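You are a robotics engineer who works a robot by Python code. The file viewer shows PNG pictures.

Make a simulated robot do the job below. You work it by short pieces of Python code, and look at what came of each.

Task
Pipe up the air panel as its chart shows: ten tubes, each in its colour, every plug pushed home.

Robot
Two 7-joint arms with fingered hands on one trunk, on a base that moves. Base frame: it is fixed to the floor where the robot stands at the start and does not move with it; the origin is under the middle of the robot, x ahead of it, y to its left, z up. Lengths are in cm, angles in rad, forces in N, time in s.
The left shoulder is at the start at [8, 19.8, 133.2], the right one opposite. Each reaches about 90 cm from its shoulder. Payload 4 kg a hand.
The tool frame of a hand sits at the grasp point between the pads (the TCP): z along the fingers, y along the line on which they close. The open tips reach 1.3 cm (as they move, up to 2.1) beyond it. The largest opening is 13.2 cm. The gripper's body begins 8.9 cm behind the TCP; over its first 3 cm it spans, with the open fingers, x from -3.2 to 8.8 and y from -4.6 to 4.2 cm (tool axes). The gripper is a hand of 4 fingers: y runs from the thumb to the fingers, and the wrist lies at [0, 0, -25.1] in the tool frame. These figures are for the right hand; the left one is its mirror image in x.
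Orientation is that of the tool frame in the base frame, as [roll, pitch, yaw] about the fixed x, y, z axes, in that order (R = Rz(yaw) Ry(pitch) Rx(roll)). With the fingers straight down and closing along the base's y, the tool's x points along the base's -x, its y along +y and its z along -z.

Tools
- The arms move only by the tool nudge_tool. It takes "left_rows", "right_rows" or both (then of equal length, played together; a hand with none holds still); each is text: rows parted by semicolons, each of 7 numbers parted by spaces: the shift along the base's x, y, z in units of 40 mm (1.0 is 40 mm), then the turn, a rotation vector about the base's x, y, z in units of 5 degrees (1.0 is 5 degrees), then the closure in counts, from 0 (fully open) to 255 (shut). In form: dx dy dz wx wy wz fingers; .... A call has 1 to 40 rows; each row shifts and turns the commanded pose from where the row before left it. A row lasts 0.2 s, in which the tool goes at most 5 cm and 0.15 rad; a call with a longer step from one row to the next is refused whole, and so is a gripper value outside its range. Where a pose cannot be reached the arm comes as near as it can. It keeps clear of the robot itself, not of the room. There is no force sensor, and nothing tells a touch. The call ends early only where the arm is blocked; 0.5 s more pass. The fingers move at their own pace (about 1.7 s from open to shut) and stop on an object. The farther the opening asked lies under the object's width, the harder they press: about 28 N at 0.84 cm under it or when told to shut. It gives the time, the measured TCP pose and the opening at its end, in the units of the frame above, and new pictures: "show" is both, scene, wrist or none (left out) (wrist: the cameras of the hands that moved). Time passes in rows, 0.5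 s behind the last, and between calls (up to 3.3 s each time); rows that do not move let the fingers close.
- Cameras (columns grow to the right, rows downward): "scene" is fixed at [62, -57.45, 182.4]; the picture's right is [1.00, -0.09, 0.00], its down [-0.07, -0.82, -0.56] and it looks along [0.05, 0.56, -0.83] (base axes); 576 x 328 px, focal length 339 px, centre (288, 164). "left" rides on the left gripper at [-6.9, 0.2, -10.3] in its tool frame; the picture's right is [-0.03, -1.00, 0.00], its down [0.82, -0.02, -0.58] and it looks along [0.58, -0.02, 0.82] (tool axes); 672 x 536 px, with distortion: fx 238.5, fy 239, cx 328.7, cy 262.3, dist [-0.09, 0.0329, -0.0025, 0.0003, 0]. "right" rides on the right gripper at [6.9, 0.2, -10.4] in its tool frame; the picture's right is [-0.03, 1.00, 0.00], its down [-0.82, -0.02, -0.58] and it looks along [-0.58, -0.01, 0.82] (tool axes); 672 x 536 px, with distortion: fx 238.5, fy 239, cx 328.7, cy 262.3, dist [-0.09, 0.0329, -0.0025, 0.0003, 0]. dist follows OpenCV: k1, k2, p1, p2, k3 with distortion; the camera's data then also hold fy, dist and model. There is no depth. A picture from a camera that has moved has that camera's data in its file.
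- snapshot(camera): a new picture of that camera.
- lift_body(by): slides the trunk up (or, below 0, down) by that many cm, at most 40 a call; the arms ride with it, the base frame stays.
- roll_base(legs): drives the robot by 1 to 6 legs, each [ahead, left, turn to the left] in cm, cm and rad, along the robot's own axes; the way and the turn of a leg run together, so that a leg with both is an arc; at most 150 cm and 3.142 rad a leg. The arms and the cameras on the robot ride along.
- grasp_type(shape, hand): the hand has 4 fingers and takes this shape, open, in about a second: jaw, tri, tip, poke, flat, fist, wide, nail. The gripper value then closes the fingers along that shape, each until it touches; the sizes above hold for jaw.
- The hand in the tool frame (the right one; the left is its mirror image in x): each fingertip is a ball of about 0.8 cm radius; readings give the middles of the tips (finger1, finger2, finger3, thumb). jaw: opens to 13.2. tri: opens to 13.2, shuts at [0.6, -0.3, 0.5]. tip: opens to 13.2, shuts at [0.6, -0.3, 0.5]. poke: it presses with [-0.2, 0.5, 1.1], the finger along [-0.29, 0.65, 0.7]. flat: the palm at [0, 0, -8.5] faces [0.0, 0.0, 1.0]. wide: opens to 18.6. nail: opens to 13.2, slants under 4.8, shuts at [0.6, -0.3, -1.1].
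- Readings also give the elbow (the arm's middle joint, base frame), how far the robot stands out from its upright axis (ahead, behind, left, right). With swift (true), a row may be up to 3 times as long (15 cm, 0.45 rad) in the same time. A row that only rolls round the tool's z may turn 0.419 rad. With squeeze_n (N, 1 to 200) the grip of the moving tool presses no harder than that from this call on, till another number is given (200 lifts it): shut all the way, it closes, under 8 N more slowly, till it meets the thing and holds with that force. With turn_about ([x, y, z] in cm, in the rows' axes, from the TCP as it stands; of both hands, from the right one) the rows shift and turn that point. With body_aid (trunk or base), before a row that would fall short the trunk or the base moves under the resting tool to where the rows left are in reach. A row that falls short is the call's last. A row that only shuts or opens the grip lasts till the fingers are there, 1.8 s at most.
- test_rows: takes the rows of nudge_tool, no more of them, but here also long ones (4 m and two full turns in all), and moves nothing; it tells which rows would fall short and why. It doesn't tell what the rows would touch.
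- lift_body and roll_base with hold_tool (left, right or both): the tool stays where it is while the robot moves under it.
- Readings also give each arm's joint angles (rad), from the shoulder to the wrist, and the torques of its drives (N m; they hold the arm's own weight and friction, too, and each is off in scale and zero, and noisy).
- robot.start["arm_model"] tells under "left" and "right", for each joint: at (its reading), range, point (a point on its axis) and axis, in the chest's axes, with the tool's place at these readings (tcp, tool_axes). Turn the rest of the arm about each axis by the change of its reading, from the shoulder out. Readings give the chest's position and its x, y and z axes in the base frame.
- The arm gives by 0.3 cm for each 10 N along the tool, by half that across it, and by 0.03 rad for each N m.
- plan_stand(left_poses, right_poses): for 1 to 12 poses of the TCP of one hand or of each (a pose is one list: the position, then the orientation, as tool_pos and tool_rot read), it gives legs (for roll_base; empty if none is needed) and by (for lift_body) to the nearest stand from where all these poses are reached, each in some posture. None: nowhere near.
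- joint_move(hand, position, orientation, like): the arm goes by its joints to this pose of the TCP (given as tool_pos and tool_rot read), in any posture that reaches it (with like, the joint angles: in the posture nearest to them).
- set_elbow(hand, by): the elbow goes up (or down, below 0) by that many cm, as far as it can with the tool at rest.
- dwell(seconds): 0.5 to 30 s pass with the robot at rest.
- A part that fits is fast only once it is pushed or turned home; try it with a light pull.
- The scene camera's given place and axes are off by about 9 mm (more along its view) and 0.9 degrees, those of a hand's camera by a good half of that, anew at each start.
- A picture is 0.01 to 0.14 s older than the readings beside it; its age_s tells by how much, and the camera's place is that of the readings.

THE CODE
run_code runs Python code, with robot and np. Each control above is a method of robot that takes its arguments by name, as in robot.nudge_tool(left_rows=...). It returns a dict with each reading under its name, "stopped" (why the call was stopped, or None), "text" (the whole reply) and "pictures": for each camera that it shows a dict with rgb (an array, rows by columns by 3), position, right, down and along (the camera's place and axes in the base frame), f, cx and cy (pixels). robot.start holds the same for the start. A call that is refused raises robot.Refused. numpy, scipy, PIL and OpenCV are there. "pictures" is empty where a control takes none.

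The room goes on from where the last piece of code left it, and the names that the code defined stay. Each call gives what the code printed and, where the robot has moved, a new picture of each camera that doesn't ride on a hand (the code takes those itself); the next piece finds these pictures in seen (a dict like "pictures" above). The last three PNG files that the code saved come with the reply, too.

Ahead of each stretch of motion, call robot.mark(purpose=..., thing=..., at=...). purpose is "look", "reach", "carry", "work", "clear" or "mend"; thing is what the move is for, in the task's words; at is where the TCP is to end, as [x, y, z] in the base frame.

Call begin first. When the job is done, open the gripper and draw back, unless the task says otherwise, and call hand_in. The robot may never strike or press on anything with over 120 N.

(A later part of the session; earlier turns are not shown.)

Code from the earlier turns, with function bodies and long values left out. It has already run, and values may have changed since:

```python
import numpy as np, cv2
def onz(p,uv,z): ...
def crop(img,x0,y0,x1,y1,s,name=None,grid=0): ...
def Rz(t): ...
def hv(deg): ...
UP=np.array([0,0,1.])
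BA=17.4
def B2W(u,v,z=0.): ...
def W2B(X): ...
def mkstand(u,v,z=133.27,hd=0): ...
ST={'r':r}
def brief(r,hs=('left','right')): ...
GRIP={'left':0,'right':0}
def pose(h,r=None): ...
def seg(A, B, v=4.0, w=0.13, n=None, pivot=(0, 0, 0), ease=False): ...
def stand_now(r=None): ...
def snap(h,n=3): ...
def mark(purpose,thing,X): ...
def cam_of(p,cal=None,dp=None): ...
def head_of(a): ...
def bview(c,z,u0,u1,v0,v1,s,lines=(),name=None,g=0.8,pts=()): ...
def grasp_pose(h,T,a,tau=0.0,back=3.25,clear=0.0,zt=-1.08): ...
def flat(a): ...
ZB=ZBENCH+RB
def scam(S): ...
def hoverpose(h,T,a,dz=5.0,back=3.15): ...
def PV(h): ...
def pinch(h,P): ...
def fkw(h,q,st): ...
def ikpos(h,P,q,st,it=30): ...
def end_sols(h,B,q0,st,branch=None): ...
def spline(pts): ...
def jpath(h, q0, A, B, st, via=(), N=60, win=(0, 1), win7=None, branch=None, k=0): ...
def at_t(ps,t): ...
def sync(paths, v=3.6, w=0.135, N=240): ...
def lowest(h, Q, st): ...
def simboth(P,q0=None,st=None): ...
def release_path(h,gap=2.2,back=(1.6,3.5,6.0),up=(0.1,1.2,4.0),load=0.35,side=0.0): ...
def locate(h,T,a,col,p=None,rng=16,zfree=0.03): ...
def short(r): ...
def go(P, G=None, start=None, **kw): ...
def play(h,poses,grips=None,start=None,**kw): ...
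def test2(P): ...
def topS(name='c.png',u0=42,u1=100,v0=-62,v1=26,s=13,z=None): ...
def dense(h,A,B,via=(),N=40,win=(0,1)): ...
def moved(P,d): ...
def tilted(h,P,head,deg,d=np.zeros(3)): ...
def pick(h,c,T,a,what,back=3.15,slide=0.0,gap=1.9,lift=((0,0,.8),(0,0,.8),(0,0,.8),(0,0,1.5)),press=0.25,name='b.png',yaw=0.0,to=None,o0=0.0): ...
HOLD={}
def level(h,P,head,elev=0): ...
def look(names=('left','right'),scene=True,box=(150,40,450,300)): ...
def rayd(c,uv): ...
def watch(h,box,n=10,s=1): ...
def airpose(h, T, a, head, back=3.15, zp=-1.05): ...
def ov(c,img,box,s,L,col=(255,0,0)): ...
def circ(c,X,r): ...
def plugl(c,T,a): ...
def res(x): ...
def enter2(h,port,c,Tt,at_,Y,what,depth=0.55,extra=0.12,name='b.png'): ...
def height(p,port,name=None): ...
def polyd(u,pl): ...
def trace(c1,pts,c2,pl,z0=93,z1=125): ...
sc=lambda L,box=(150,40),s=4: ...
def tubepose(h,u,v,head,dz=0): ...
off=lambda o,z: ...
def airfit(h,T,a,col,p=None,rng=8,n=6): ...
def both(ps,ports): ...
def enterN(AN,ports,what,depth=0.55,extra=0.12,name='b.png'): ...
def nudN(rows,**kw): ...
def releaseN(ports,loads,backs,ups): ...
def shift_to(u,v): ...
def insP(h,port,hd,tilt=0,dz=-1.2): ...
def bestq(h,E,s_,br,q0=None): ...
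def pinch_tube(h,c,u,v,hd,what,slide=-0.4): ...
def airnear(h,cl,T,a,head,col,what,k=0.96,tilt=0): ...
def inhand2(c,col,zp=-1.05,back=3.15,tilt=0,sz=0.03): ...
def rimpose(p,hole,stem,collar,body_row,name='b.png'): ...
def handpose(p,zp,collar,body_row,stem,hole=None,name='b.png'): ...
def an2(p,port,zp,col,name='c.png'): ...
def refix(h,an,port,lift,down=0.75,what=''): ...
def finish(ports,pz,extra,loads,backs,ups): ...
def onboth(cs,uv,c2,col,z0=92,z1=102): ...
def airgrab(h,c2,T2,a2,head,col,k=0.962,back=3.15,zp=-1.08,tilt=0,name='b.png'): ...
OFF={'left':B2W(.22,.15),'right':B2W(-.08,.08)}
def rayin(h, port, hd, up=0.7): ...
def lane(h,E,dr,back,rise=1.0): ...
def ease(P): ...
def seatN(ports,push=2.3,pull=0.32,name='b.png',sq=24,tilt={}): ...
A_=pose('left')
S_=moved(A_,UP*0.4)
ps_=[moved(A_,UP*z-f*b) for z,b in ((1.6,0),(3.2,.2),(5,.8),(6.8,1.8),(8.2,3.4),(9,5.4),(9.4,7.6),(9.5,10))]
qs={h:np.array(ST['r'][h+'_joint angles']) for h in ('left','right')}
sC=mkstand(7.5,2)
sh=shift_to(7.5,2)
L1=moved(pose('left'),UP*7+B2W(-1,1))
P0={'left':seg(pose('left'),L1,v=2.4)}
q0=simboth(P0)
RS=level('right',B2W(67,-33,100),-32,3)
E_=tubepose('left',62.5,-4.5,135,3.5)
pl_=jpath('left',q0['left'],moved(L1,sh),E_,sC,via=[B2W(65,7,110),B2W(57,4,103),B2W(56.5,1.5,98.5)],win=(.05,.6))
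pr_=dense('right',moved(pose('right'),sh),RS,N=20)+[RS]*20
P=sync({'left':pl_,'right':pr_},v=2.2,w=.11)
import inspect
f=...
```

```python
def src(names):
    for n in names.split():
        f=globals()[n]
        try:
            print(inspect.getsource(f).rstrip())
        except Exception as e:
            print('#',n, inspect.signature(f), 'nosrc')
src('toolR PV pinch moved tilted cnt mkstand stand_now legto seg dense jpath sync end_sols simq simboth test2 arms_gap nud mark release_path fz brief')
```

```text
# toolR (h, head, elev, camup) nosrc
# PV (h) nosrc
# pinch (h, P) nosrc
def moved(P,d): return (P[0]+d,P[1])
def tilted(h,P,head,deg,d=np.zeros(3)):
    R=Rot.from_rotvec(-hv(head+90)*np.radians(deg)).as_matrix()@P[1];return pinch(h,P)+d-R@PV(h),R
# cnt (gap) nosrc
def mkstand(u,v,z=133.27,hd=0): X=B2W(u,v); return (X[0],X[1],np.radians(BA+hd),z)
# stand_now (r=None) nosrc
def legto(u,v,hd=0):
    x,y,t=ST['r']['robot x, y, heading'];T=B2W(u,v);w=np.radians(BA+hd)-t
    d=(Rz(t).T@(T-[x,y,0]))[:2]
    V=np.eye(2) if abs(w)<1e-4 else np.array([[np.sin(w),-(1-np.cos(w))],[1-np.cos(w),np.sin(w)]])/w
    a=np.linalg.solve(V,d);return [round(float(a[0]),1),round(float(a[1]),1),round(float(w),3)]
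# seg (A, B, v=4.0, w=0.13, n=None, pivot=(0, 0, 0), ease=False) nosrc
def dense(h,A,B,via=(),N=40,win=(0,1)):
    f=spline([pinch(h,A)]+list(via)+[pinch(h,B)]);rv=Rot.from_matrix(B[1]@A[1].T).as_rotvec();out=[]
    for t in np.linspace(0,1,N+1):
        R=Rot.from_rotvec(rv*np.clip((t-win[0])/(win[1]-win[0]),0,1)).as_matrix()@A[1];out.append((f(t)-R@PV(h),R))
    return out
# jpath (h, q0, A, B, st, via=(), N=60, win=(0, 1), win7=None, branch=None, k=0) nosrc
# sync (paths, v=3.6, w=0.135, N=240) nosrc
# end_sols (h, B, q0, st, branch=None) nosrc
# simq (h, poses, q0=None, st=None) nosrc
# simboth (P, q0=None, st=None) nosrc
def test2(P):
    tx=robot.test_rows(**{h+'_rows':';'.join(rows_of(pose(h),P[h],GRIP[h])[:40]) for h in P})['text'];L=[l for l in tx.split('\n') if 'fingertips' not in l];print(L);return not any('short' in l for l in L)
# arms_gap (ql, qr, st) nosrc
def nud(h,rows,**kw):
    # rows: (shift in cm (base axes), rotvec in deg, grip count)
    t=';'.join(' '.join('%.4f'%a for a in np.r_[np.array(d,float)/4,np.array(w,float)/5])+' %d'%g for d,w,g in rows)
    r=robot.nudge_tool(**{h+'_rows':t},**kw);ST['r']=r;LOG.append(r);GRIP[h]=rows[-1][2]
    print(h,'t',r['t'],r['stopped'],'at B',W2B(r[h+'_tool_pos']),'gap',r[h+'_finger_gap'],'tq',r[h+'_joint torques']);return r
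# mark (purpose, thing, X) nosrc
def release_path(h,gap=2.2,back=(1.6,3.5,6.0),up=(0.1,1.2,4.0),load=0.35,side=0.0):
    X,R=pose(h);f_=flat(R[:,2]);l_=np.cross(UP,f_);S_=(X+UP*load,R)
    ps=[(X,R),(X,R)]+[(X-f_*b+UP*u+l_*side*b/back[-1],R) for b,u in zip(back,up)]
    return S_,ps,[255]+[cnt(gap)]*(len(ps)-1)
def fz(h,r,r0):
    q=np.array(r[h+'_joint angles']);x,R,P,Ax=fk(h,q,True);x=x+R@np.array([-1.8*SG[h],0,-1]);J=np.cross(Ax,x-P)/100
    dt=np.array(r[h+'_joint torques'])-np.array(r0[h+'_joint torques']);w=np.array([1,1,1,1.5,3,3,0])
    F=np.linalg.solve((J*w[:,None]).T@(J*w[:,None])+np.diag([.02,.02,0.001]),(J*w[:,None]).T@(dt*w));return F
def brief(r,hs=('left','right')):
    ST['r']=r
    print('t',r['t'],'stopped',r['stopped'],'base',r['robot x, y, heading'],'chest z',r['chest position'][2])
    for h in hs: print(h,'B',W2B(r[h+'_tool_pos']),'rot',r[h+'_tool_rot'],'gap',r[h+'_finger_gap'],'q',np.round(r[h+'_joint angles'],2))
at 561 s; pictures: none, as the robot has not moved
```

```python
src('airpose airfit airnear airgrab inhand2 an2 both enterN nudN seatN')
print(OFF,GRIP,HOLD)
print([W2B(p[0]) for p in P0['left']] if isinstance(P0,dict) else [W2B(p[0]) for p in P0])
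print(sC)
```

```text
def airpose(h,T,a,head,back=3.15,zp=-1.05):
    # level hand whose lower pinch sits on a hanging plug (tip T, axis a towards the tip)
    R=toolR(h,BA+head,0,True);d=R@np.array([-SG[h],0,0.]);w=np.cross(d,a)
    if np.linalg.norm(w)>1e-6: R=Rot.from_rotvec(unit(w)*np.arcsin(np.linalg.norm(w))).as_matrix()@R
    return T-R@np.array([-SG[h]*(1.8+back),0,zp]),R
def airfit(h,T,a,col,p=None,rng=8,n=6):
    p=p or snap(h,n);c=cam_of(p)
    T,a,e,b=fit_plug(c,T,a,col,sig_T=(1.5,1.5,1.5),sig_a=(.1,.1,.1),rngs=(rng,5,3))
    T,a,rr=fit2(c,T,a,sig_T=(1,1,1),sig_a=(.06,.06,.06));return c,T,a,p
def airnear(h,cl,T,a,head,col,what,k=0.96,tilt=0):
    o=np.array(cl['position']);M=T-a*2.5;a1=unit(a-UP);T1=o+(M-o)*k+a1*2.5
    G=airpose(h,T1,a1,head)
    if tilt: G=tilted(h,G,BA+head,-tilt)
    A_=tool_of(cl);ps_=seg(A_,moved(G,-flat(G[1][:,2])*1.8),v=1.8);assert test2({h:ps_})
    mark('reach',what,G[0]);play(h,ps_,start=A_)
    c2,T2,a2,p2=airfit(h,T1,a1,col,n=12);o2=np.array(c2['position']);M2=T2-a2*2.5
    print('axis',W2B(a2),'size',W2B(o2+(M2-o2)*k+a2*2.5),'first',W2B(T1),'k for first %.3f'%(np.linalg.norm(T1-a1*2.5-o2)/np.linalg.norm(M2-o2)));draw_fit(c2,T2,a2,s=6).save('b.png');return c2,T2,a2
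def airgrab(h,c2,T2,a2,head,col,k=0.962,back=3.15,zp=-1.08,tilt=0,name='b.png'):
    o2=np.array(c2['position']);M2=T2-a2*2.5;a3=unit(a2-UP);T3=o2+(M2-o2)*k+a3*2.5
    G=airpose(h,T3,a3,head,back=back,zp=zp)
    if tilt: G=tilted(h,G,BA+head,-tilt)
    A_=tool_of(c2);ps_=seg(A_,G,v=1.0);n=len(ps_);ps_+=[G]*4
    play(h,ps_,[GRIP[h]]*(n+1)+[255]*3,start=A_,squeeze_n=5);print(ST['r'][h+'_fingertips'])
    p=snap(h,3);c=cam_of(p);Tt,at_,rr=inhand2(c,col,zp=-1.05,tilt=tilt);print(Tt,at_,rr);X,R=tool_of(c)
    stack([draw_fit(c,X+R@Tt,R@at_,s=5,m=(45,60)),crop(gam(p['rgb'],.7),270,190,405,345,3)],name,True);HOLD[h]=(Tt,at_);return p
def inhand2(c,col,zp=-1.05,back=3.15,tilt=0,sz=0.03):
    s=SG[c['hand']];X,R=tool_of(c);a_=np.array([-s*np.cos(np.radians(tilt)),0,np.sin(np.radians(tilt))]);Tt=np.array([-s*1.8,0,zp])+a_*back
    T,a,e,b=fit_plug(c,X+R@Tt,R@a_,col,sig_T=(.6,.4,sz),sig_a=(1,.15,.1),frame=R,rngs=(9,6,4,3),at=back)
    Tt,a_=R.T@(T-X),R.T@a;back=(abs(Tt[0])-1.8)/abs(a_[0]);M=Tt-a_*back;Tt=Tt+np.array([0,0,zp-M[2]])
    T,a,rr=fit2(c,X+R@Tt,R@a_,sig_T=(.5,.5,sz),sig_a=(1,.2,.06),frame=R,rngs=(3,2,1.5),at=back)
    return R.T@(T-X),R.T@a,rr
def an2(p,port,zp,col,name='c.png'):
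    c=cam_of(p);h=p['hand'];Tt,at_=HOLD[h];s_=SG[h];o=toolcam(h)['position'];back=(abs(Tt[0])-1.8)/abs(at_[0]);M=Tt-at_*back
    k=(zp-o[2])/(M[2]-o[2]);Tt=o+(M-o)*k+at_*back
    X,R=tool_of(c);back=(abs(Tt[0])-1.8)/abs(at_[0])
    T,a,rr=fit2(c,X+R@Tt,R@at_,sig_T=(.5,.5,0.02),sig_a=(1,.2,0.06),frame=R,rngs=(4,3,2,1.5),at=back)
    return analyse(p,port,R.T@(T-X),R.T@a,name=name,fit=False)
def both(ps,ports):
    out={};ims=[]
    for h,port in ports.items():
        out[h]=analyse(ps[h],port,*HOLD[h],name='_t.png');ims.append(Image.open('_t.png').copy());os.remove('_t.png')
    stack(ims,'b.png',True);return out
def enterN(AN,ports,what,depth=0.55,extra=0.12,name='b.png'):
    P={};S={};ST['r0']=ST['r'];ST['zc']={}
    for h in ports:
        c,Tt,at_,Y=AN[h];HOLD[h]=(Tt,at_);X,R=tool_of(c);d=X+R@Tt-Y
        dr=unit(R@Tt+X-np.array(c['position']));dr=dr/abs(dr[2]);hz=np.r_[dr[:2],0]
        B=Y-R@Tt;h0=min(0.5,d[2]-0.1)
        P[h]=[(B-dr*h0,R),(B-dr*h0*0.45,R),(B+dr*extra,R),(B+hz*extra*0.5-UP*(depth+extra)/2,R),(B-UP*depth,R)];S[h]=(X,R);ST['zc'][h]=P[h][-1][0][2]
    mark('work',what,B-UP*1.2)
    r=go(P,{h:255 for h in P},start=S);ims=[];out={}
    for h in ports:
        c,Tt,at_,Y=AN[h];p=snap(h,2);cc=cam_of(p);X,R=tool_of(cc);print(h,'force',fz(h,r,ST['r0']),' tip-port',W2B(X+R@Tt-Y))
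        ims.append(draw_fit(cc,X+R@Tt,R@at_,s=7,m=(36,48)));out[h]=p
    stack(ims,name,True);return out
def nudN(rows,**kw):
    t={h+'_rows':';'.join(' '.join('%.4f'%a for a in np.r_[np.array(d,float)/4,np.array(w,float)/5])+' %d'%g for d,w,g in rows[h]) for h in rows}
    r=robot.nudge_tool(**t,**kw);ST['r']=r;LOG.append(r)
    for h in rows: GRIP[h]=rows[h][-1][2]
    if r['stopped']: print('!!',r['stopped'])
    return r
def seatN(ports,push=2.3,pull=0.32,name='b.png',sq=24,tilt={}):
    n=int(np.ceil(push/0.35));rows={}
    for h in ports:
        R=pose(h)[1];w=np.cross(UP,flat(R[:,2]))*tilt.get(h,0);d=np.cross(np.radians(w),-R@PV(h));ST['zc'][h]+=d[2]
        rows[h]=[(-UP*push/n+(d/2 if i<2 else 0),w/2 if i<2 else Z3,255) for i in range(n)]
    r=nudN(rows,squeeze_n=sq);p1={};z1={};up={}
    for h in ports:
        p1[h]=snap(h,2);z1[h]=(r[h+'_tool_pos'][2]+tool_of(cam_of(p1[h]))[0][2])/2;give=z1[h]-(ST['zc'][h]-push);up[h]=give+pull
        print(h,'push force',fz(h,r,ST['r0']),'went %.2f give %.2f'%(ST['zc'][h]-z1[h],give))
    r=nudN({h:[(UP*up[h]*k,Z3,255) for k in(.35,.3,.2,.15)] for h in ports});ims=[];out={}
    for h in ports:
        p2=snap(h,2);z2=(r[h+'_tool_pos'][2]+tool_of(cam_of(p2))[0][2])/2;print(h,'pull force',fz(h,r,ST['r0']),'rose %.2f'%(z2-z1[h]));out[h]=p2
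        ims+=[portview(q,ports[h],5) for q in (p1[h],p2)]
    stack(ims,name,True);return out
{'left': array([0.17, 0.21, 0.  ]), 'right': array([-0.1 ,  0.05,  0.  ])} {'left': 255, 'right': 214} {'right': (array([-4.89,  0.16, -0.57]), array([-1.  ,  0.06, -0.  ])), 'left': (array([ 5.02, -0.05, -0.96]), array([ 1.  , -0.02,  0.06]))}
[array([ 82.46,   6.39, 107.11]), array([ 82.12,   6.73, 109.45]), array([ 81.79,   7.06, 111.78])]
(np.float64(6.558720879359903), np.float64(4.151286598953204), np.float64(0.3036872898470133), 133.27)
at 561 s; pictures: none, as the robot has not moved
```

```python
print(type(P0),type(pl_),len(pl_), type(pl_[0]))
st0=stand_now();print(st0,W2B(np.r_[st0[0],st0[1],0]))
q1=simboth(P0 if isinstance(P0,dict) else {'left':P0})
print(q1)
def after_roll(Pz,s0,s1):
    d=s1[2]-s0[2];Rr=Rz(d);return (Rr@(Pz[0]-np.r_[s0[0],s0[1],0])+np.r_[s1[0],s1[1],s1[3]-s0[3]],Rr@Pz[1])
PL=P0['left'][-1] if isinstance(P0,dict) else P0[-1]
for u in (9,10.5,12):
    s1=mkstand(u,2);A={'left':after_roll(PL,st0,s1),'right':after_roll(pose('right'),st0,s1)}
    q0={'left':q1['left'],'right':np.array(ST['r']['right_joint angles'])}
    print('--- stand',u,W2B(A['left'][0]),W2B(A['right'][0]))
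    try:
        pl=jpath('left',q0['left'],A['left'],E_,s1,via=[B2W(65,7,110),B2W(57,4,103),B2W(56.5,1.5,98.5)],win=(.05,.6))
        pr=jpath('right',q0['right'],A['right'],RS,s1)
        P=sync({'left':pl,'right':pr});simboth(P,q0,s1)
    except Exception as e: print('err',e)
```

```text
<class 'dict'> <class 'list'> 61 <class 'tuple'>
(13.07, 7.73, 0.299, 133.25) [14.78  3.47  0.  ]
 left 3 err 0.00 end [ 0.01 -0.31  1.16  1.02  1.35 -0.97  0.79] margin [1.86 0.85 0.5  0.95 1.44 1.9  2.21] minJ6 0.89 step 0.08
    over bench, panel [14.5 10.3]
  arms gap min 12.4 at 0, end 13.3
{'right': array([-0.69, -0.71,  0.89,  1.47,  1.25,  1.41, -0.5 ]), 'left': array([ 0.01, -0.31,  1.16,  1.02,  1.35, -0.97,  0.79])}
--- stand 9 [ 75.99   5.91 111.8 ] [ 59.27 -12.72 102.16]
 left 14 err 0.01 end [-0.52  0.28  1.07  0.31  0.69 -2.04  1.99] margin [1.35 0.44 0.   0.27 1.54 0.77 0.98] minJ6 1.04 step 0.30
    over bench, panel [ 3.2 19.7]
 right 14 err 0.00 end [ 0.08 -0.59  0.89  1.34  1.68  0.57 -0.41] margin [1.24 0.42 0.76 1.08 1.18 1.52 2.51] minJ6 0.57 step 0.08
    over bench, panel [ 9.1 99. ]
  arms gap min 8.5 at 10, end 12.0; plugs apart max 31.3
--- stand 10.5 [ 77.49   5.91 111.8 ] [ 60.77 -12.72 102.16]
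 left 14 err 0.01 end [-0.54  0.2   1.12  0.37  0.71 -2.09  2.03] margin [1.33 0.42 0.   0.33 1.54 0.72 0.94] minJ6 1.04 step 0.29
    over bench, panel [ 3.2 16.2]
 right 14 err 0.00 end [ 0.09 -0.64  0.89  1.39  1.68  0.56 -0.4 ] margin [1.23 0.41 0.76 1.07 1.18 1.52 2.51] minJ6 0.56 step 0.08
    over bench, panel [ 9.1 99. ]
  arms gap min 8.4 at 10, end 12.0; plugs apart max 31.3
--- stand 12 [ 78.99   5.91 111.8 ] [ 62.27 -12.72 102.16]
 left 14 err 0.01 end [-0.55  0.13  1.16  0.42  0.73 -2.12  2.07] margin [1.32 0.39 0.   0.39 1.53 0.68 0.9 ] minJ6 1.04 step 0.28
    over bench, panel [ 3.2 16.1]
 right 14 err 0.00 end [ 0.09 -0.69  0.89  1.44  1.67  0.56 -0.39] margin [1.23 0.38 0.76 1.05 1.19 1.52 2.51] minJ6 0.56 step 0.08
    over bench, panel [ 9.1 99. ]
  arms gap min 8.4 at 10, end 12.0; plugs apart max 31.4
at 561 s; pictures: none, as the robot has not moved
```

```python
s1=st0;A={'left':PL,'right':pose('right')}
q0={'left':q1['left'],'right':np.array(ST['r']['right_joint angles'])}
pl=jpath('left',q0['left'],A['left'],E_,s1,via=[B2W(65,7,110),B2W(57,4,103),B2W(56.5,1.5,98.5)],win=(.05,.6))
pr=jpath('right',q0['right'],A['right'],RS,s1)
P=sync({'left':pl,'right':pr});qe=simboth(P,q0,s1)
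for a,b in zip(P['left'],P['right']): print(W2B(pinch('left',a)),'elev %.0f'%np.degrees(np.arcsin(-a[1][2,2])),'| R',W2B(pinch('right',b)),'%.0f'%(head_of(b[1][:,2])-BA))
cs=topS(u0=42,u1=100,v0=-50,v1=29,s=14)
```

```text
left 14 err 0.01 end [-0.6   0.04  1.2   0.5   0.76 -2.17  2.15] margin [1.26 0.36 0.   0.47 1.53 0.63 0.81] minJ6 1.03 step 0.27
    over bench, panel [ 3.2 15.3]
 right 14 err 0.00 end [ 0.16 -0.78  0.9   1.5   1.7   0.47 -0.37] margin [1.23 0.32 0.76 1.   1.16 1.52 2.51] minJ6 0.47 step 0.08
    over bench, panel [ 9.1 99. ]
  arms gap min 8.1 at 10, end 12.0; plugs apart max 31.5
[ 77.31   8.01 110.1 ] elev 9 | R [ 64.26 -12.66 100.36] -28
[ 73.95   7.99 110.09] elev 16 | R [ 64.49 -14.33 100.33] -28
[ 70.98   7.83 110.07] elev 23 | R [ 64.7  -15.91 100.3 ] -29
[ 68.28   7.55 110.05] elev 31 | R [ 64.9  -17.43 100.28] -29
[ 65.81   7.16 110.01] elev 38 | R [ 65.11 -18.93 100.25] -29
[ 63.47   6.69 109.67] elev 46 | R [ 65.3  -20.39 100.22] -29
[ 61.24   6.21 108.45] elev 53 | R [ 65.48 -21.68 100.2 ] -30
[ 59.33   5.66 106.79] elev 61 | R [ 65.64 -22.88 100.18] -30
[ 57.9    5.   105.01] elev 67 | R [ 65.79 -24.01 100.16] -30
[ 56.89   3.6  102.34] elev 72 | R [ 66.03 -25.78 100.13] -31
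[56.55  1.96 99.37] elev 76 | R [ 66.26 -27.54 100.1 ] -31
[56.94  0.25 96.45] elev 81 | R [ 66.53 -29.54 100.06] -32
[58.74 -1.55 94.07] elev 85 | R [ 66.78 -31.36 100.03] -32
code223:6: RuntimeWarning: invalid value encountered in arcsin
  for a,b in zip(P['left'],P['right']): print(W2B(pinch('left',a)),'elev %.0f'%np.degrees(np.arcsin(-a[1][2,2])),'| R',W2B(pinch('right',b)),'%.0f'%(head_of(b[1][:,2])-BA))
[61.23 -3.23 92.17] elev nan | R [ 67. -33. 100.] -32
at 561 s; pictures: c.png
```

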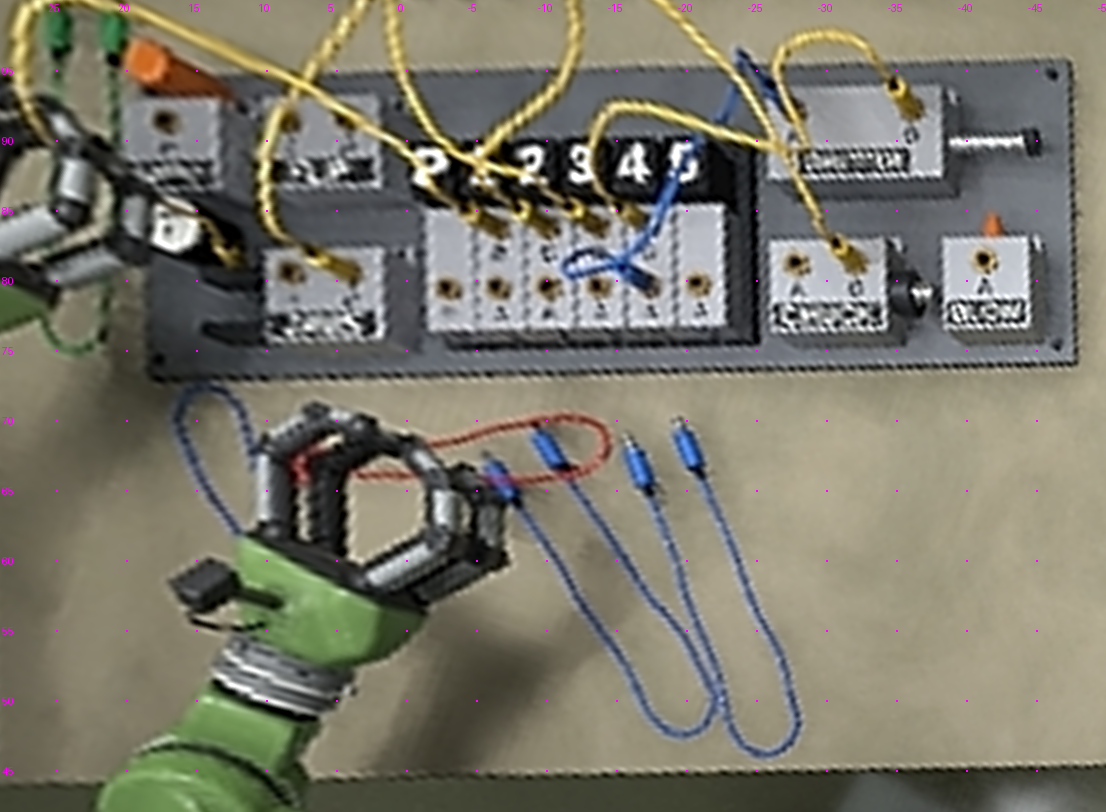

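```python
Tb=B2W(70.3,-19.6,ZB);ab=hv(BA+16)
H=hoverpose('right',Tb,ab);print(W2B(H[0]),W2B(pinch('right',H)))
for nm,RS2 in [('vert',moved(H,B2W(-4,-13,4))),('vert2',moved(H,B2W(-2,-16,5)))]:
    print(nm,bestq('right',RS2,st0,1))
    try:
        pr=jpath('right',q0['right'],A['right'],RS2,st0,via=[B2W(64.5,-23,101)],win=(.1,1))
        P=sync({'left':pl,'right':pr});qe=simboth(P,q0,st0)
        for a,b in list(zip(P['left'],P['right']))[::2]: print(W2B(pinch('left',a)),'| R',W2B(pinch('right',b)),'elev %.0f'%np.degrees(np.arcsin(np.clip(-b[1][2,2],-1,1))),'cam',W2B(b[0]+b[1]@[8,0,-10.4]))
    except Exception as e: print('err',e)
```

```text
[ 65.54 -20.96  92.67] [ 67.27 -20.47  93.67]
vert [0.42, -0.27, 1.55, 0.6, 2.22, 2.41, -0.05]
 left 21 err 0.01 end [-0.6   0.04  1.2   0.51  0.76 -2.18  2.16] margin [1.26 0.36 0.   0.48 1.53 0.63 0.81] minJ6 1.03 step 0.17
    over bench, panel [ 3.2 15.2]
 right 21 err 0.00 end [ 0.42 -0.13  1.15  1.03  1.88  2.83 -0.4 ] margin [1.22 0.44 0.48 1.   0.99 0.03 2.49] minJ6 1.41 step 0.08
    over bench, panel [ 8.7 99. ]
  arms gap min 3.4 at 9, end 16.3; plugs apart max 31.2
[ 77.43   8.01 110.11] | R [ 64.22 -12.72 100.62] elev 3 cam [ 56.58  -8.25 110.92]
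[ 72.85   7.95 110.09] | R [ 64.42 -15.16 100.83] elev 9 cam [ 57.34 -11.48 111.81]
[ 69.16   7.66 110.06] | R [ 64.54 -17.29 100.93] elev 16 cam [ 57.84 -14.77 112.47]
[ 65.88   7.17 110.01] | R [ 64.59 -19.34 100.98] elev 24 cam [ 58.02 -18.04 112.79]
[ 62.68   6.53 109.33] | R [ 64.57 -21.36 101.  ] elev 32 cam [ 57.89 -21.22 112.82]
[ 59.42   5.69 106.88] | R [ 64.48 -23.36 100.99] elev 41 cam [ 57.46 -24.24 112.59]
[ 57.23   4.42 103.75] | R [ 64.33 -25.39 100.77] elev 50 cam [ 56.85 -27.08 111.98]
[ 56.65   2.57 100.49] | R [ 64.15 -27.44 100.27] elev 60 cam [ 56.16 -29.69 111.01]
[56.63  0.8  97.29] | R [ 63.91 -29.49  99.53] elev 70 cam [ 55.41 -32.07 109.79]
[58.28 -1.18 94.53] | R [ 63.62 -31.51  98.64] elev 80 cam [ 54.63 -34.23 108.44]
[61.23 -3.23 92.17] | R [ 63.27 -33.47  97.67] elev 90 cam [ 53.85 -36.17 107.07]
vert2 [0.46, -0.09, 1.5, 0.46, 2.25, 2.38, -0.07]
 left 21 err 0.01 end [-0.6   0.04  1.2   0.51  0.76 -2.18  2.16] margin [1.26 0.36 0.   0.48 1.53 0.63 0.81] minJ6 1.03 step 0.18
    over bench, panel [ 3.2 15.2]
 right 21 err 0.00 end [ 0.46  0.03  1.08  0.94  1.91  2.79 -0.41] margin [1.22 0.43 0.5  0.9  0.96 0.07 2.48] minJ6 1.41 step 0.08
    over bench, panel [ 9.7 99. ]
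  arms gap min 4.0 at 9, end 18.0; plugs apart max 34.1
[ 77.43   8.01 110.11] | R [ 64.09 -12.88 100.64] elev 3 cam [ 56.46  -8.41 110.94]
[ 72.86   7.95 110.09] | R [ 64.19 -15.57 100.86] elev 9 cam [ 57.14 -11.81 111.84]
[ 69.18   7.66 110.06] | R [ 64.28 -17.91 100.95] elev 16 cam [ 57.64 -15.27 112.5 ]
[ 65.92   7.18 110.02] | R [ 64.37 -20.19 100.99] elev 24 cam [ 57.9  -18.7  112.84]
[ 62.77   6.55 109.37] | R [ 64.47 -22.44 101.  ] elev 32 cam [ 57.92 -22.05 112.89]
[ 59.52   5.73 106.99] | R [ 64.58 -24.7  100.95] elev 41 cam [ 57.72 -25.3  112.65]
[ 57.28   4.48 103.87] | R [ 64.7  -27.   100.75] elev 50 cam [ 57.38 -28.4  112.1 ]
[ 56.67   2.65 100.65] | R [ 64.83 -29.35 100.4 ] elev 59 cam [ 56.97 -31.34 111.3 ]
[56.61  0.86 97.4 ] | R [ 64.97 -31.73  99.92] elev 69 cam [ 56.55 -34.11 110.3 ]
[58.23 -1.13 94.59] | R [ 65.12 -34.12  99.33] elev 79 cam [ 56.16 -36.72 109.2 ]
[61.23 -3.23 92.17] | R [ 65.27 -36.47  98.67] elev 90 cam [ 55.85 -39.17 108.07]
at 561 s; pictures: none, as the robot has not moved
```

```python
RS2=level('right',B2W(66.5,-36,100),-32,30)
qL=np.array(ST['r']['left_joint angles']);qR=np.array(ST['r']['right_joint angles'])
pr=jpath('right',qR,pose('right'),RS2,st0,via=[B2W(64.5,-24,100.3)],win=(.2,1))
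plift=dense('left',pose('left'),PL)
P1=sync({'left':plift,'right':pr});qe=simboth(P1)
for a,b in list(zip(P1['left'],P1['right'])): print(W2B(pinch('left',a)),'| R',W2B(pinch('right',b)),'elev %.0f'%np.degrees(np.arcsin(np.clip(-b[1][2,2],-1,1))),'cam',W2B(b[0]+b[1]@[8,0,-10.4]))
test2(P1)
P2=sync({'left':pl,'right':[RS2]*len(pl)});simboth(P2,qe,st0)
```

```text
left 8 err 0.01 end [ 0.01 -0.31  1.16  1.02  1.35 -0.97  0.79] margin [1.86 0.85 0.5  0.93 1.42 1.9  2.21] minJ6 0.87 step 0.03
    over bench, panel [13.9  8.8]
 right 8 err 0.01 end [ 0.32 -0.8   1.23  1.45  2.61  1.01 -1.54] margin [1.24 0.29 0.43 1.   0.26 1.45 1.46] minJ6 1.01 step 0.23
    over bench, panel [ 9.4 99. ]
  arms gap min 13.9 at 0, end 24.5; plugs apart max 47.3
[ 81.77   6.99 103.99] | R [ 63.99 -14.17 100.38] elev 3 cam [ 56.48  -9.41 110.65]
[ 81.65   7.11 104.82] | R [ 64.05 -17.15 100.37] elev 6 cam [ 57.31 -12.17 111.05]
[ 81.54   7.23 105.63] | R [ 64.19 -20.08 100.34] elev 12 cam [ 58.77 -15.53 111.93]
[ 81.41   7.35 106.51] | R [ 64.43 -23.22 100.31] elev 19 cam [ 60.17 -19.28 112.59]
[ 81.29   7.48 107.4 ] | R [ 64.76 -26.39 100.26] elev 24 cam [ 61.35 -23.11 112.99]
[ 81.16   7.61 108.3 ] | R [ 65.22 -29.58 100.19] elev 27 cam [ 62.34 -26.92 113.2 ]
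[ 81.03   7.74 109.2 ] | R [ 65.81 -32.78 100.1 ] elev 29 cam [ 63.13 -30.66 113.25]
[ 80.9    7.87 110.11] | R [ 66.5 -36.  100. ] elev 30 cam [ 63.75 -34.28 113.19]
['every row is in reach']
 left 14 err 0.02 end [-0.6   0.04  1.2   0.5   0.76 -2.17  2.15] margin [1.26 0.36 0.   0.47 1.53 0.63 0.81] minJ6 1.03 step 0.27
    over bench, panel [ 3.2 15.3]
 right 14 err 0.01 end [ 0.32 -0.8   1.23  1.45  2.61  1.01 -1.54] margin [1.55 0.35 0.43 1.12 0.26 1.86 1.46] minJ6 1.01 step 0.00
    over bench, panel [11.1 99. ]
  arms gap min 14.7 at 13, end 14.7; plugs apart max 46.4
at 561 s; pictures: scene
```

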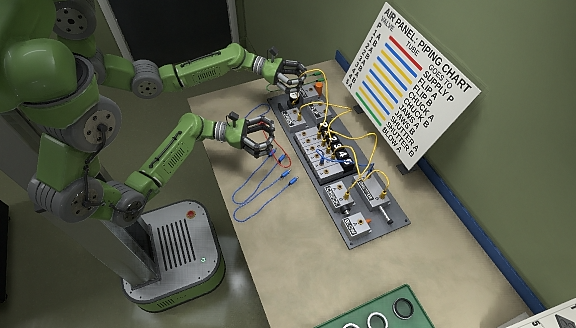

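```python
RS2=level('right',B2W(69,-41,100),-38,32)
pr=jpath('right',qR,pose('right'),RS2,st0,via=[B2W(65.5,-25,100.3)],win=(.2,1))
P1=sync({'left':plift,'right':pr});qe=simboth(P1)
print([W2B(b[0]-b[1][:,2]*25.1) for b in P1['right'][::2]])
if test2(P1) and qe['right'][0]<0.33:
    mark('mend','yellow tube for FLIP B',PL[0]);go(P1);ps=look()
```

```text
left 9 err 0.01 end [ 0.01 -0.31  1.16  1.02  1.35 -0.97  0.79] margin [1.86 0.85 0.5  0.93 1.42 1.9  2.21] minJ6 0.87 step 0.03
    over bench, panel [13.7  8.7]
 right 9 err 0.01 end [ 0.38 -0.58  1.21  1.28  2.56  1.09 -1.54] margin [1.25 0.4  0.45 1.06 0.31 1.45 1.46] minJ6 1.09 step 0.19
    over bench, panel [ 9.4 99. ]
  arms gap min 13.9 at 0, end 24.2; plugs apart max 51.3
[array([ 44.13,  -1.31, 103.39]), array([ 47.19,  -5.81, 106.53]), array([ 50.24, -12.47, 110.69]), array([ 52.43, -20.41, 113.24]), array([ 53.65, -29.  , 114.3 ])]
['every row is in reach']
at 561 s; pictures: scene
```

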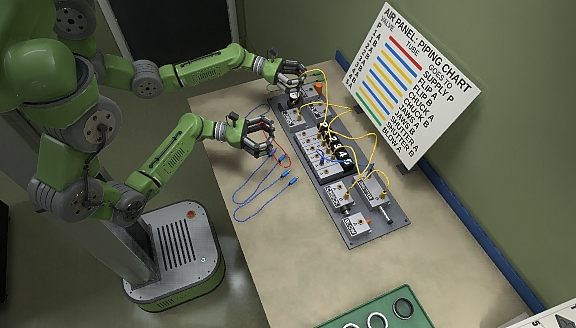

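```python
mark('mend','yellow tube for FLIP B',PL[0]);go(P1);ps=look()
```

```text
left t 564.5 at [ 81.88   7.06 111.47] err [ 0.09 -0.   -0.31] 0.2 deg gap 0.01 q [ 0.01 -0.32  1.21  0.98  1.35 -0.96  0.78]
right t 564.5 at [ 70.23 -42.25 100.72] err [-0.19 -0.15 -0.28] 0.3 deg gap 2.15 q [ 0.39 -0.53  1.1   1.38  2.54  1.15 -1.57]
at 566 s; pictures: scene, b.png, a.png
```

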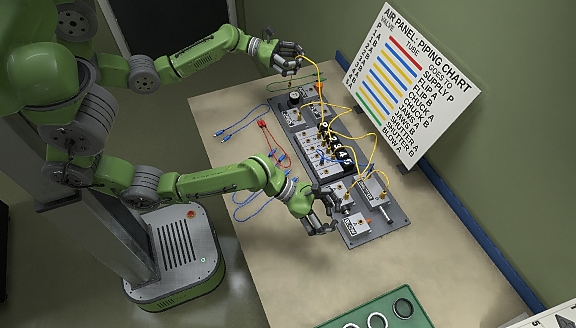

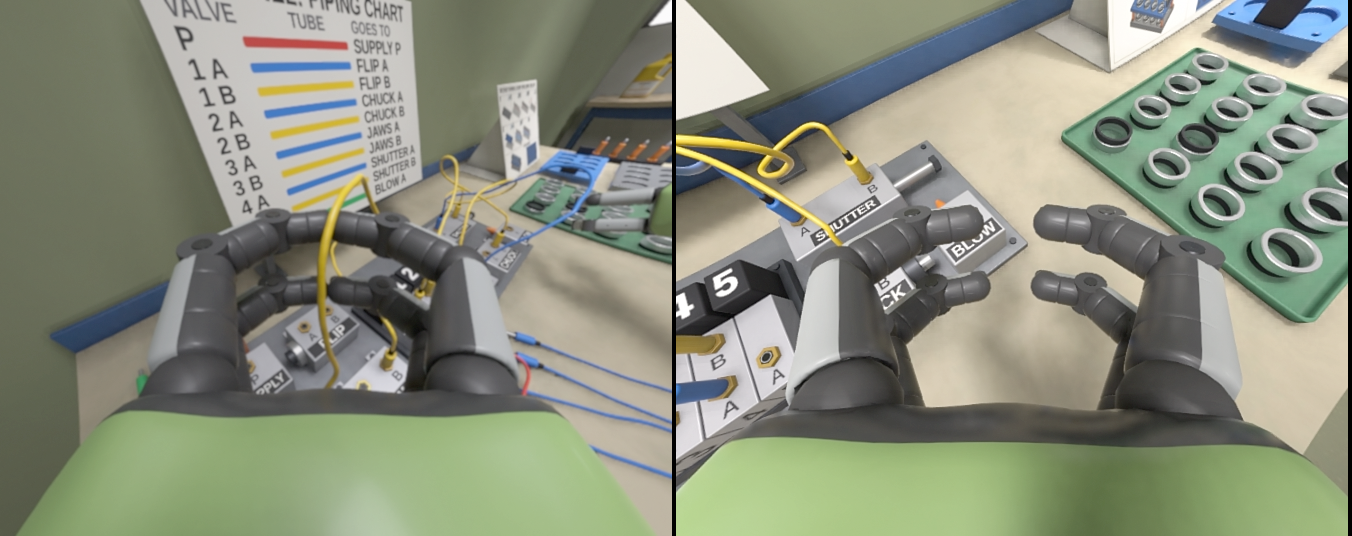

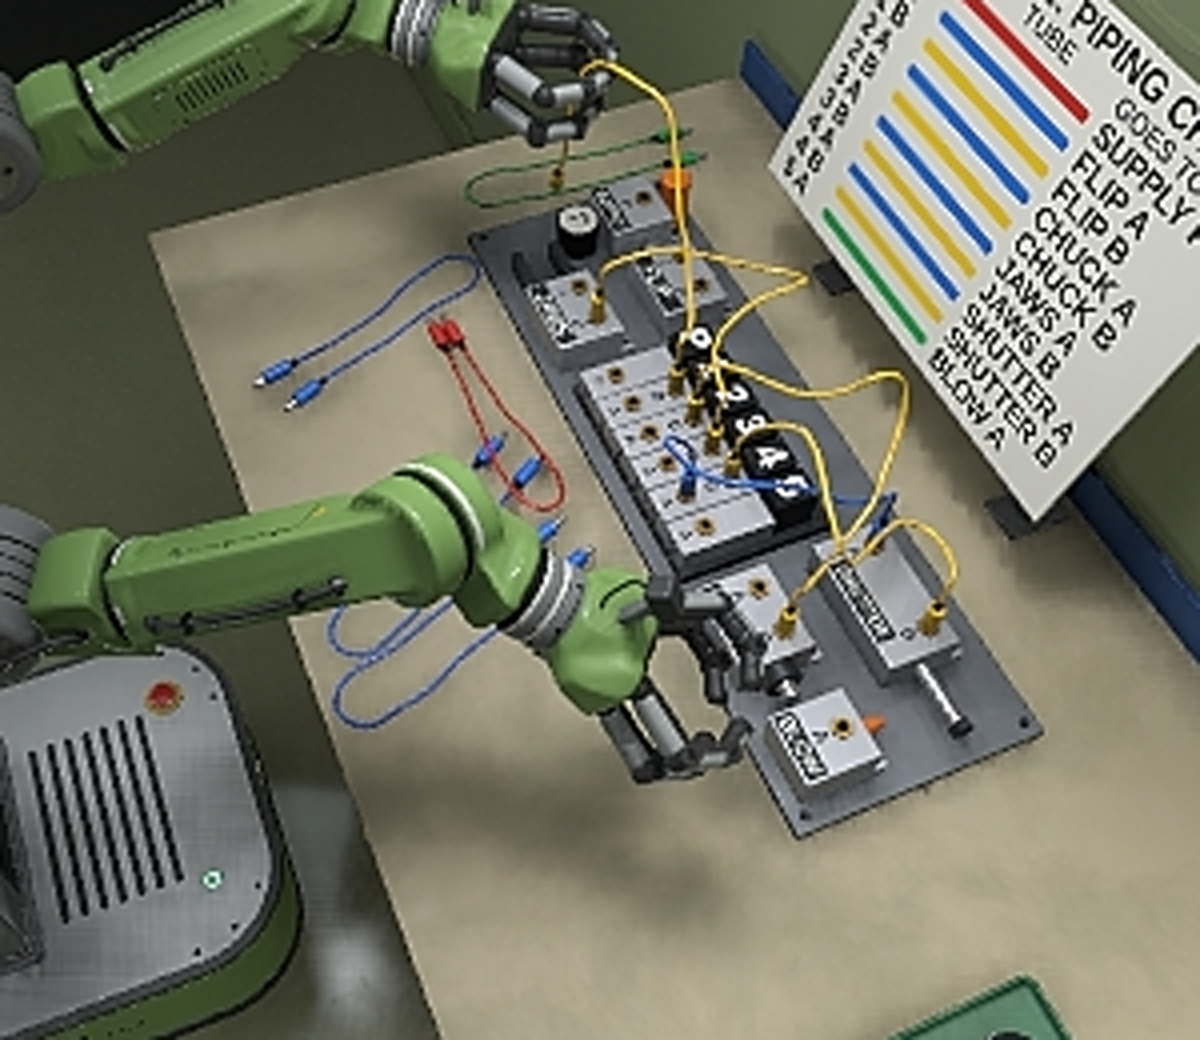

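```python
qL=np.array(ST['r']['left_joint angles'])
pl=jpath('left',qL,pose('left'),E_,stand_now(),via=[B2W(65,7,110),B2W(57,4,103.5),B2W(56.5,1.5,98.5)],win=(.05,.6))
P2=sync({'left':pl},v=2.6,w=0.11)
k=min(range(len(P2['left'])),key=lambda i:abs(pinch('left',P2['left'][i])[2]-104.5))
Pa={'left':P2['left'][:k+1]};Pa=ease(Pa);simboth(Pa)
print(k,len(P2['left']),W2B(pinch('left',Pa['left'][-1])))
if test2(Pa):
    mark('mend','yellow tube for FLIP B',E_[0]);go(Pa);ps=look(['left'])
```

```text
left 13 err 0.01 end [-0.49 -0.68  1.64  1.23  0.84 -2.3   2.24] margin [1.37 0.38 0.   1.04 1.51 0.54 0.76] minJ6 0.97 step 0.16
    over bench, panel [15.8 14.7]
  arms gap min 20.3 at 12, end 20.3
11 19 [ 57.54   4.71 104.85]
['every row is in reach']
left t 570.0 at [ 59.18   3.62 104.76] err [0.02 0.14 0.19] 0.2 deg gap 0.01 q [-0.49 -0.69  1.67  1.21  0.83 -2.28  2.22]
at 571 s; pictures: scene, b.png, a.png
```

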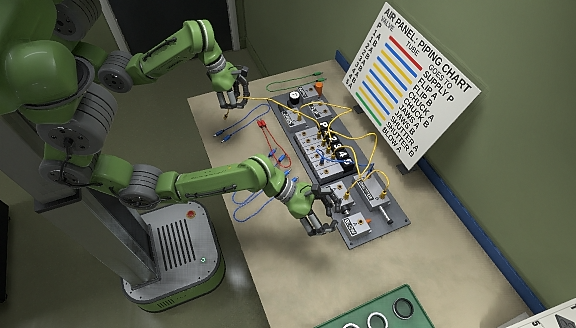

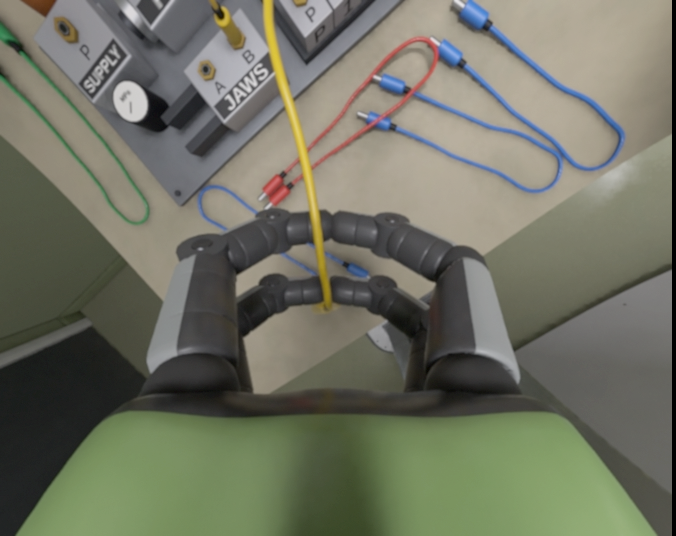

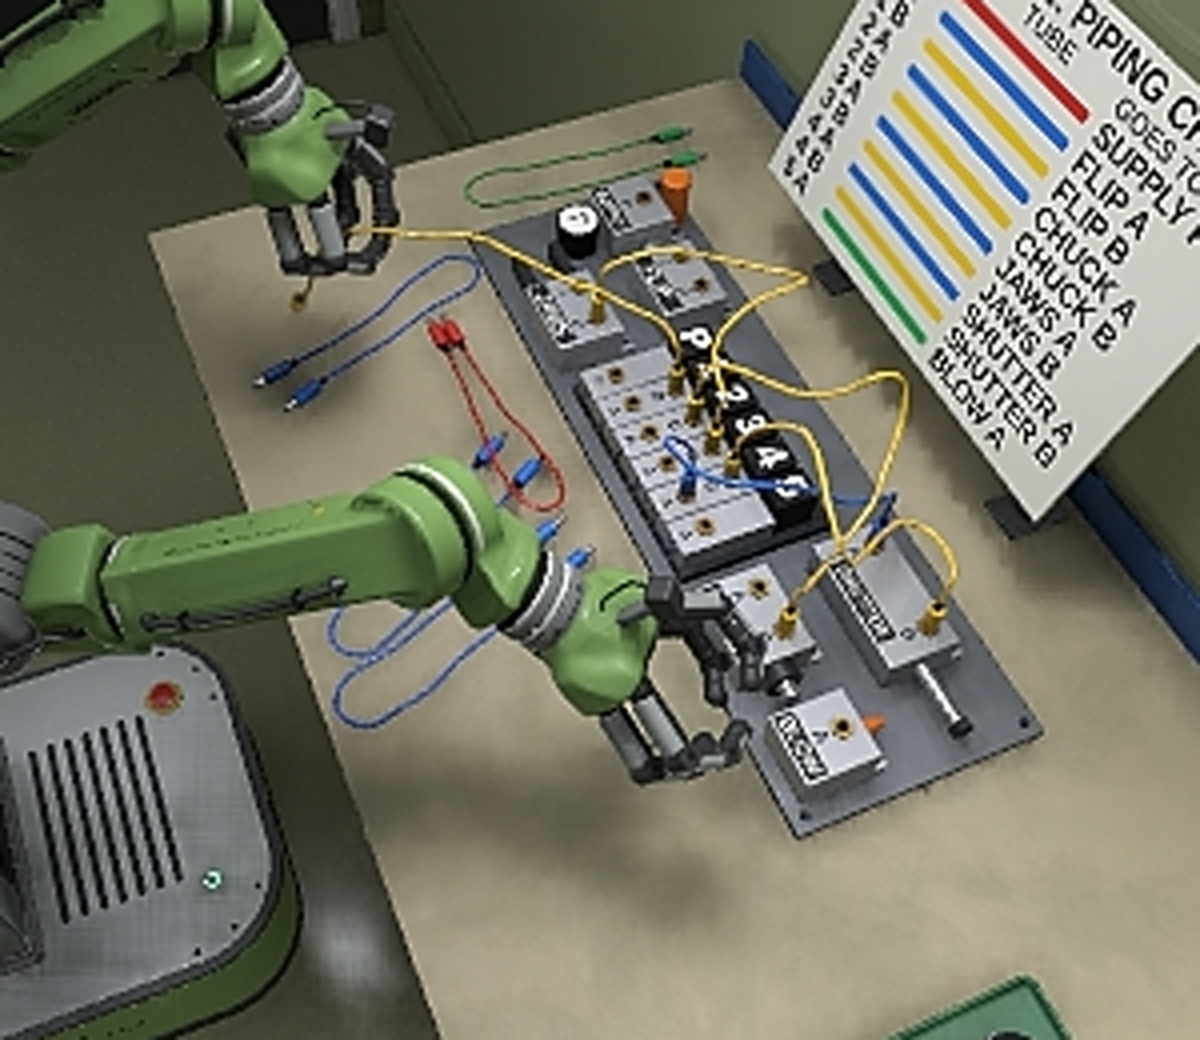

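```python
S=snap('scene');cs=scam(S);crop(S['rgb'],205,80,265,140,12,grid=5).save('a.png')
X,R=pose('left');print(W2B(pinch('left',(X,R))),head_of(R[:,0])-BA)
for z in (92,94,96,98,100): 
    Q=onz(cs,(224,115.5),z);print(z,W2B(Q),'tool',R.T@(Q-X))
cl=cam_of(snap('left',2));bview(cl,ZB,42,76,-30,22,20,name='c.png')
```

```text
[ 57.56   4.86 105.05] 140.44987255854178
92 [54.56 12.46 92.  ] tool [13.15  3.23  8.89]
94 [54.28 10.58 94.  ] tool [11.52  1.72  7.25]
96 [54.   8.7 96. ] tool [9.88 0.2  5.62]
98 [53.72  6.81 98.  ] tool [ 8.25 -1.31  3.99]
100 [ 53.44   4.93 100.  ] tool [ 6.62 -2.82  2.36]
at 573 s; pictures: a.png, c.png
```

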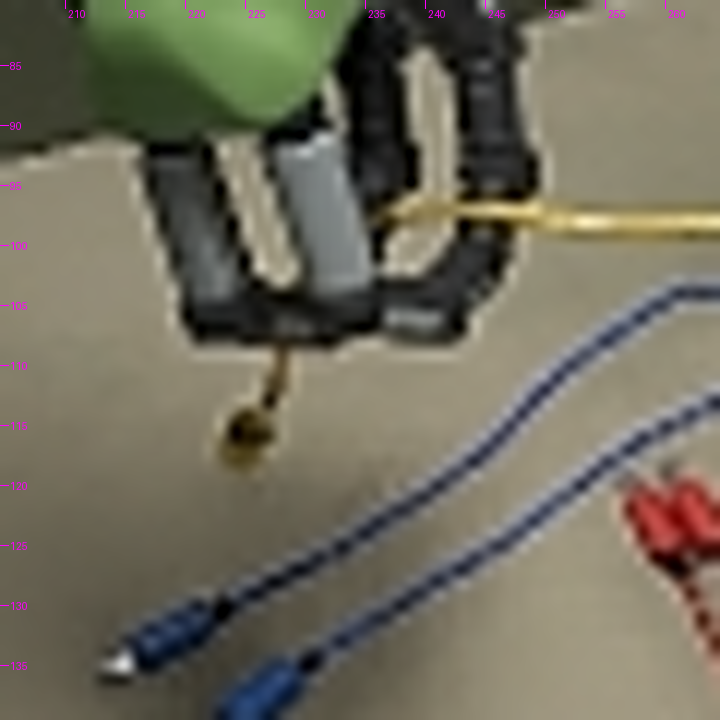

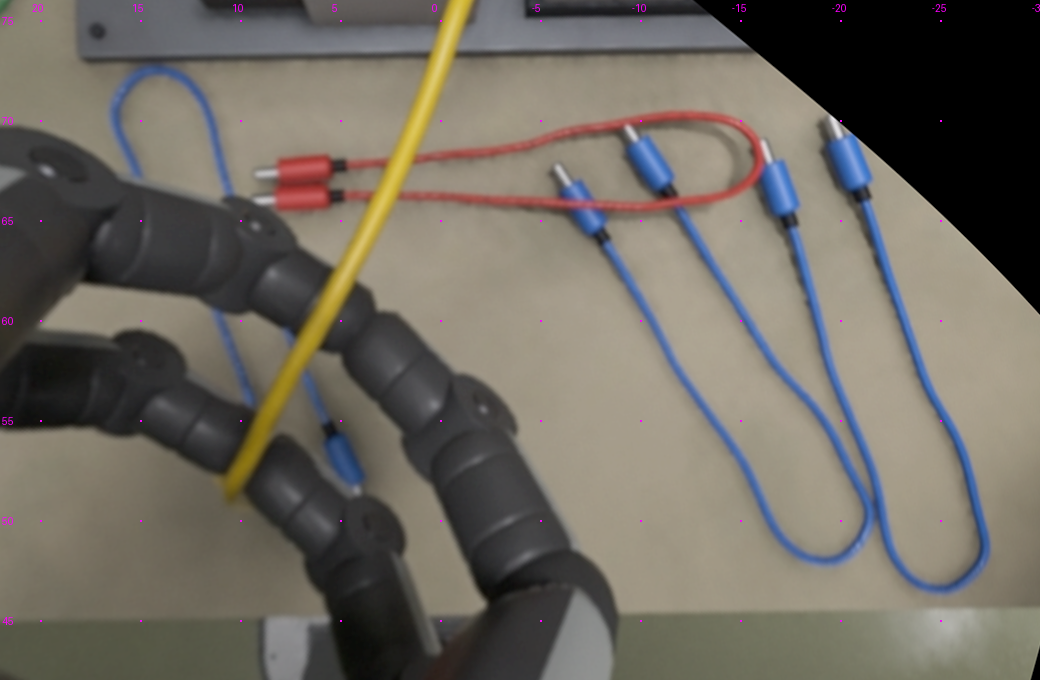

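```python
qL=np.array(ST['r']['left_joint angles'])
E2=level('left',B2W(59,-7.5,91.8),-48,78)
pl=jpath('left',qL,pose('left'),E2,stand_now(),via=[B2W(56.8,-1,103),B2W(56.8,-4.8,98.5)])
P2=ease(sync({'left':pl},v=1.9,w=0.1));simboth(P2)
for a in P2['left']: print(W2B(pinch('left',a)))
if test2(P2):
    mark('mend','yellow tube for FLIP B',E2[0]);go(P2);ps=look(['left'])
```

```text
left 12 err 0.01 end [-0.68 -0.14  1.21  0.77  0.69 -1.99  2.08] margin [1.18 0.5  0.02 0.73 2.04 0.6  0.8 ] minJ6 1.99 step 0.07
    over bench, panel [ 2.9 99. ]
  arms gap min 13.7 at 11, end 13.7
[ 57.28   3.12 104.75]
[ 57.05   1.43 104.21]
[ 56.87  -0.2  103.46]
[ 56.75  -1.72 102.48]
[ 56.67  -2.99 101.2 ]
[56.68 -4.06 99.75]
[56.85 -4.96 98.19]
[57.21 -5.76 96.6 ]
[57.69 -6.48 95.01]
[58.29 -7.07 93.41]
[58.75 -7.36 92.38]
[59.  -7.5 91.8]
['every row is in reach']
left t 575.8 at [60.22 -8.93 91.13] err [-0.1   0.04 -0.07] 0.2 deg gap 0.01 q [-0.69 -0.15  1.21  0.79  0.7  -2.02  2.1 ]
at 576 s; pictures: scene, b.png, a.png
```

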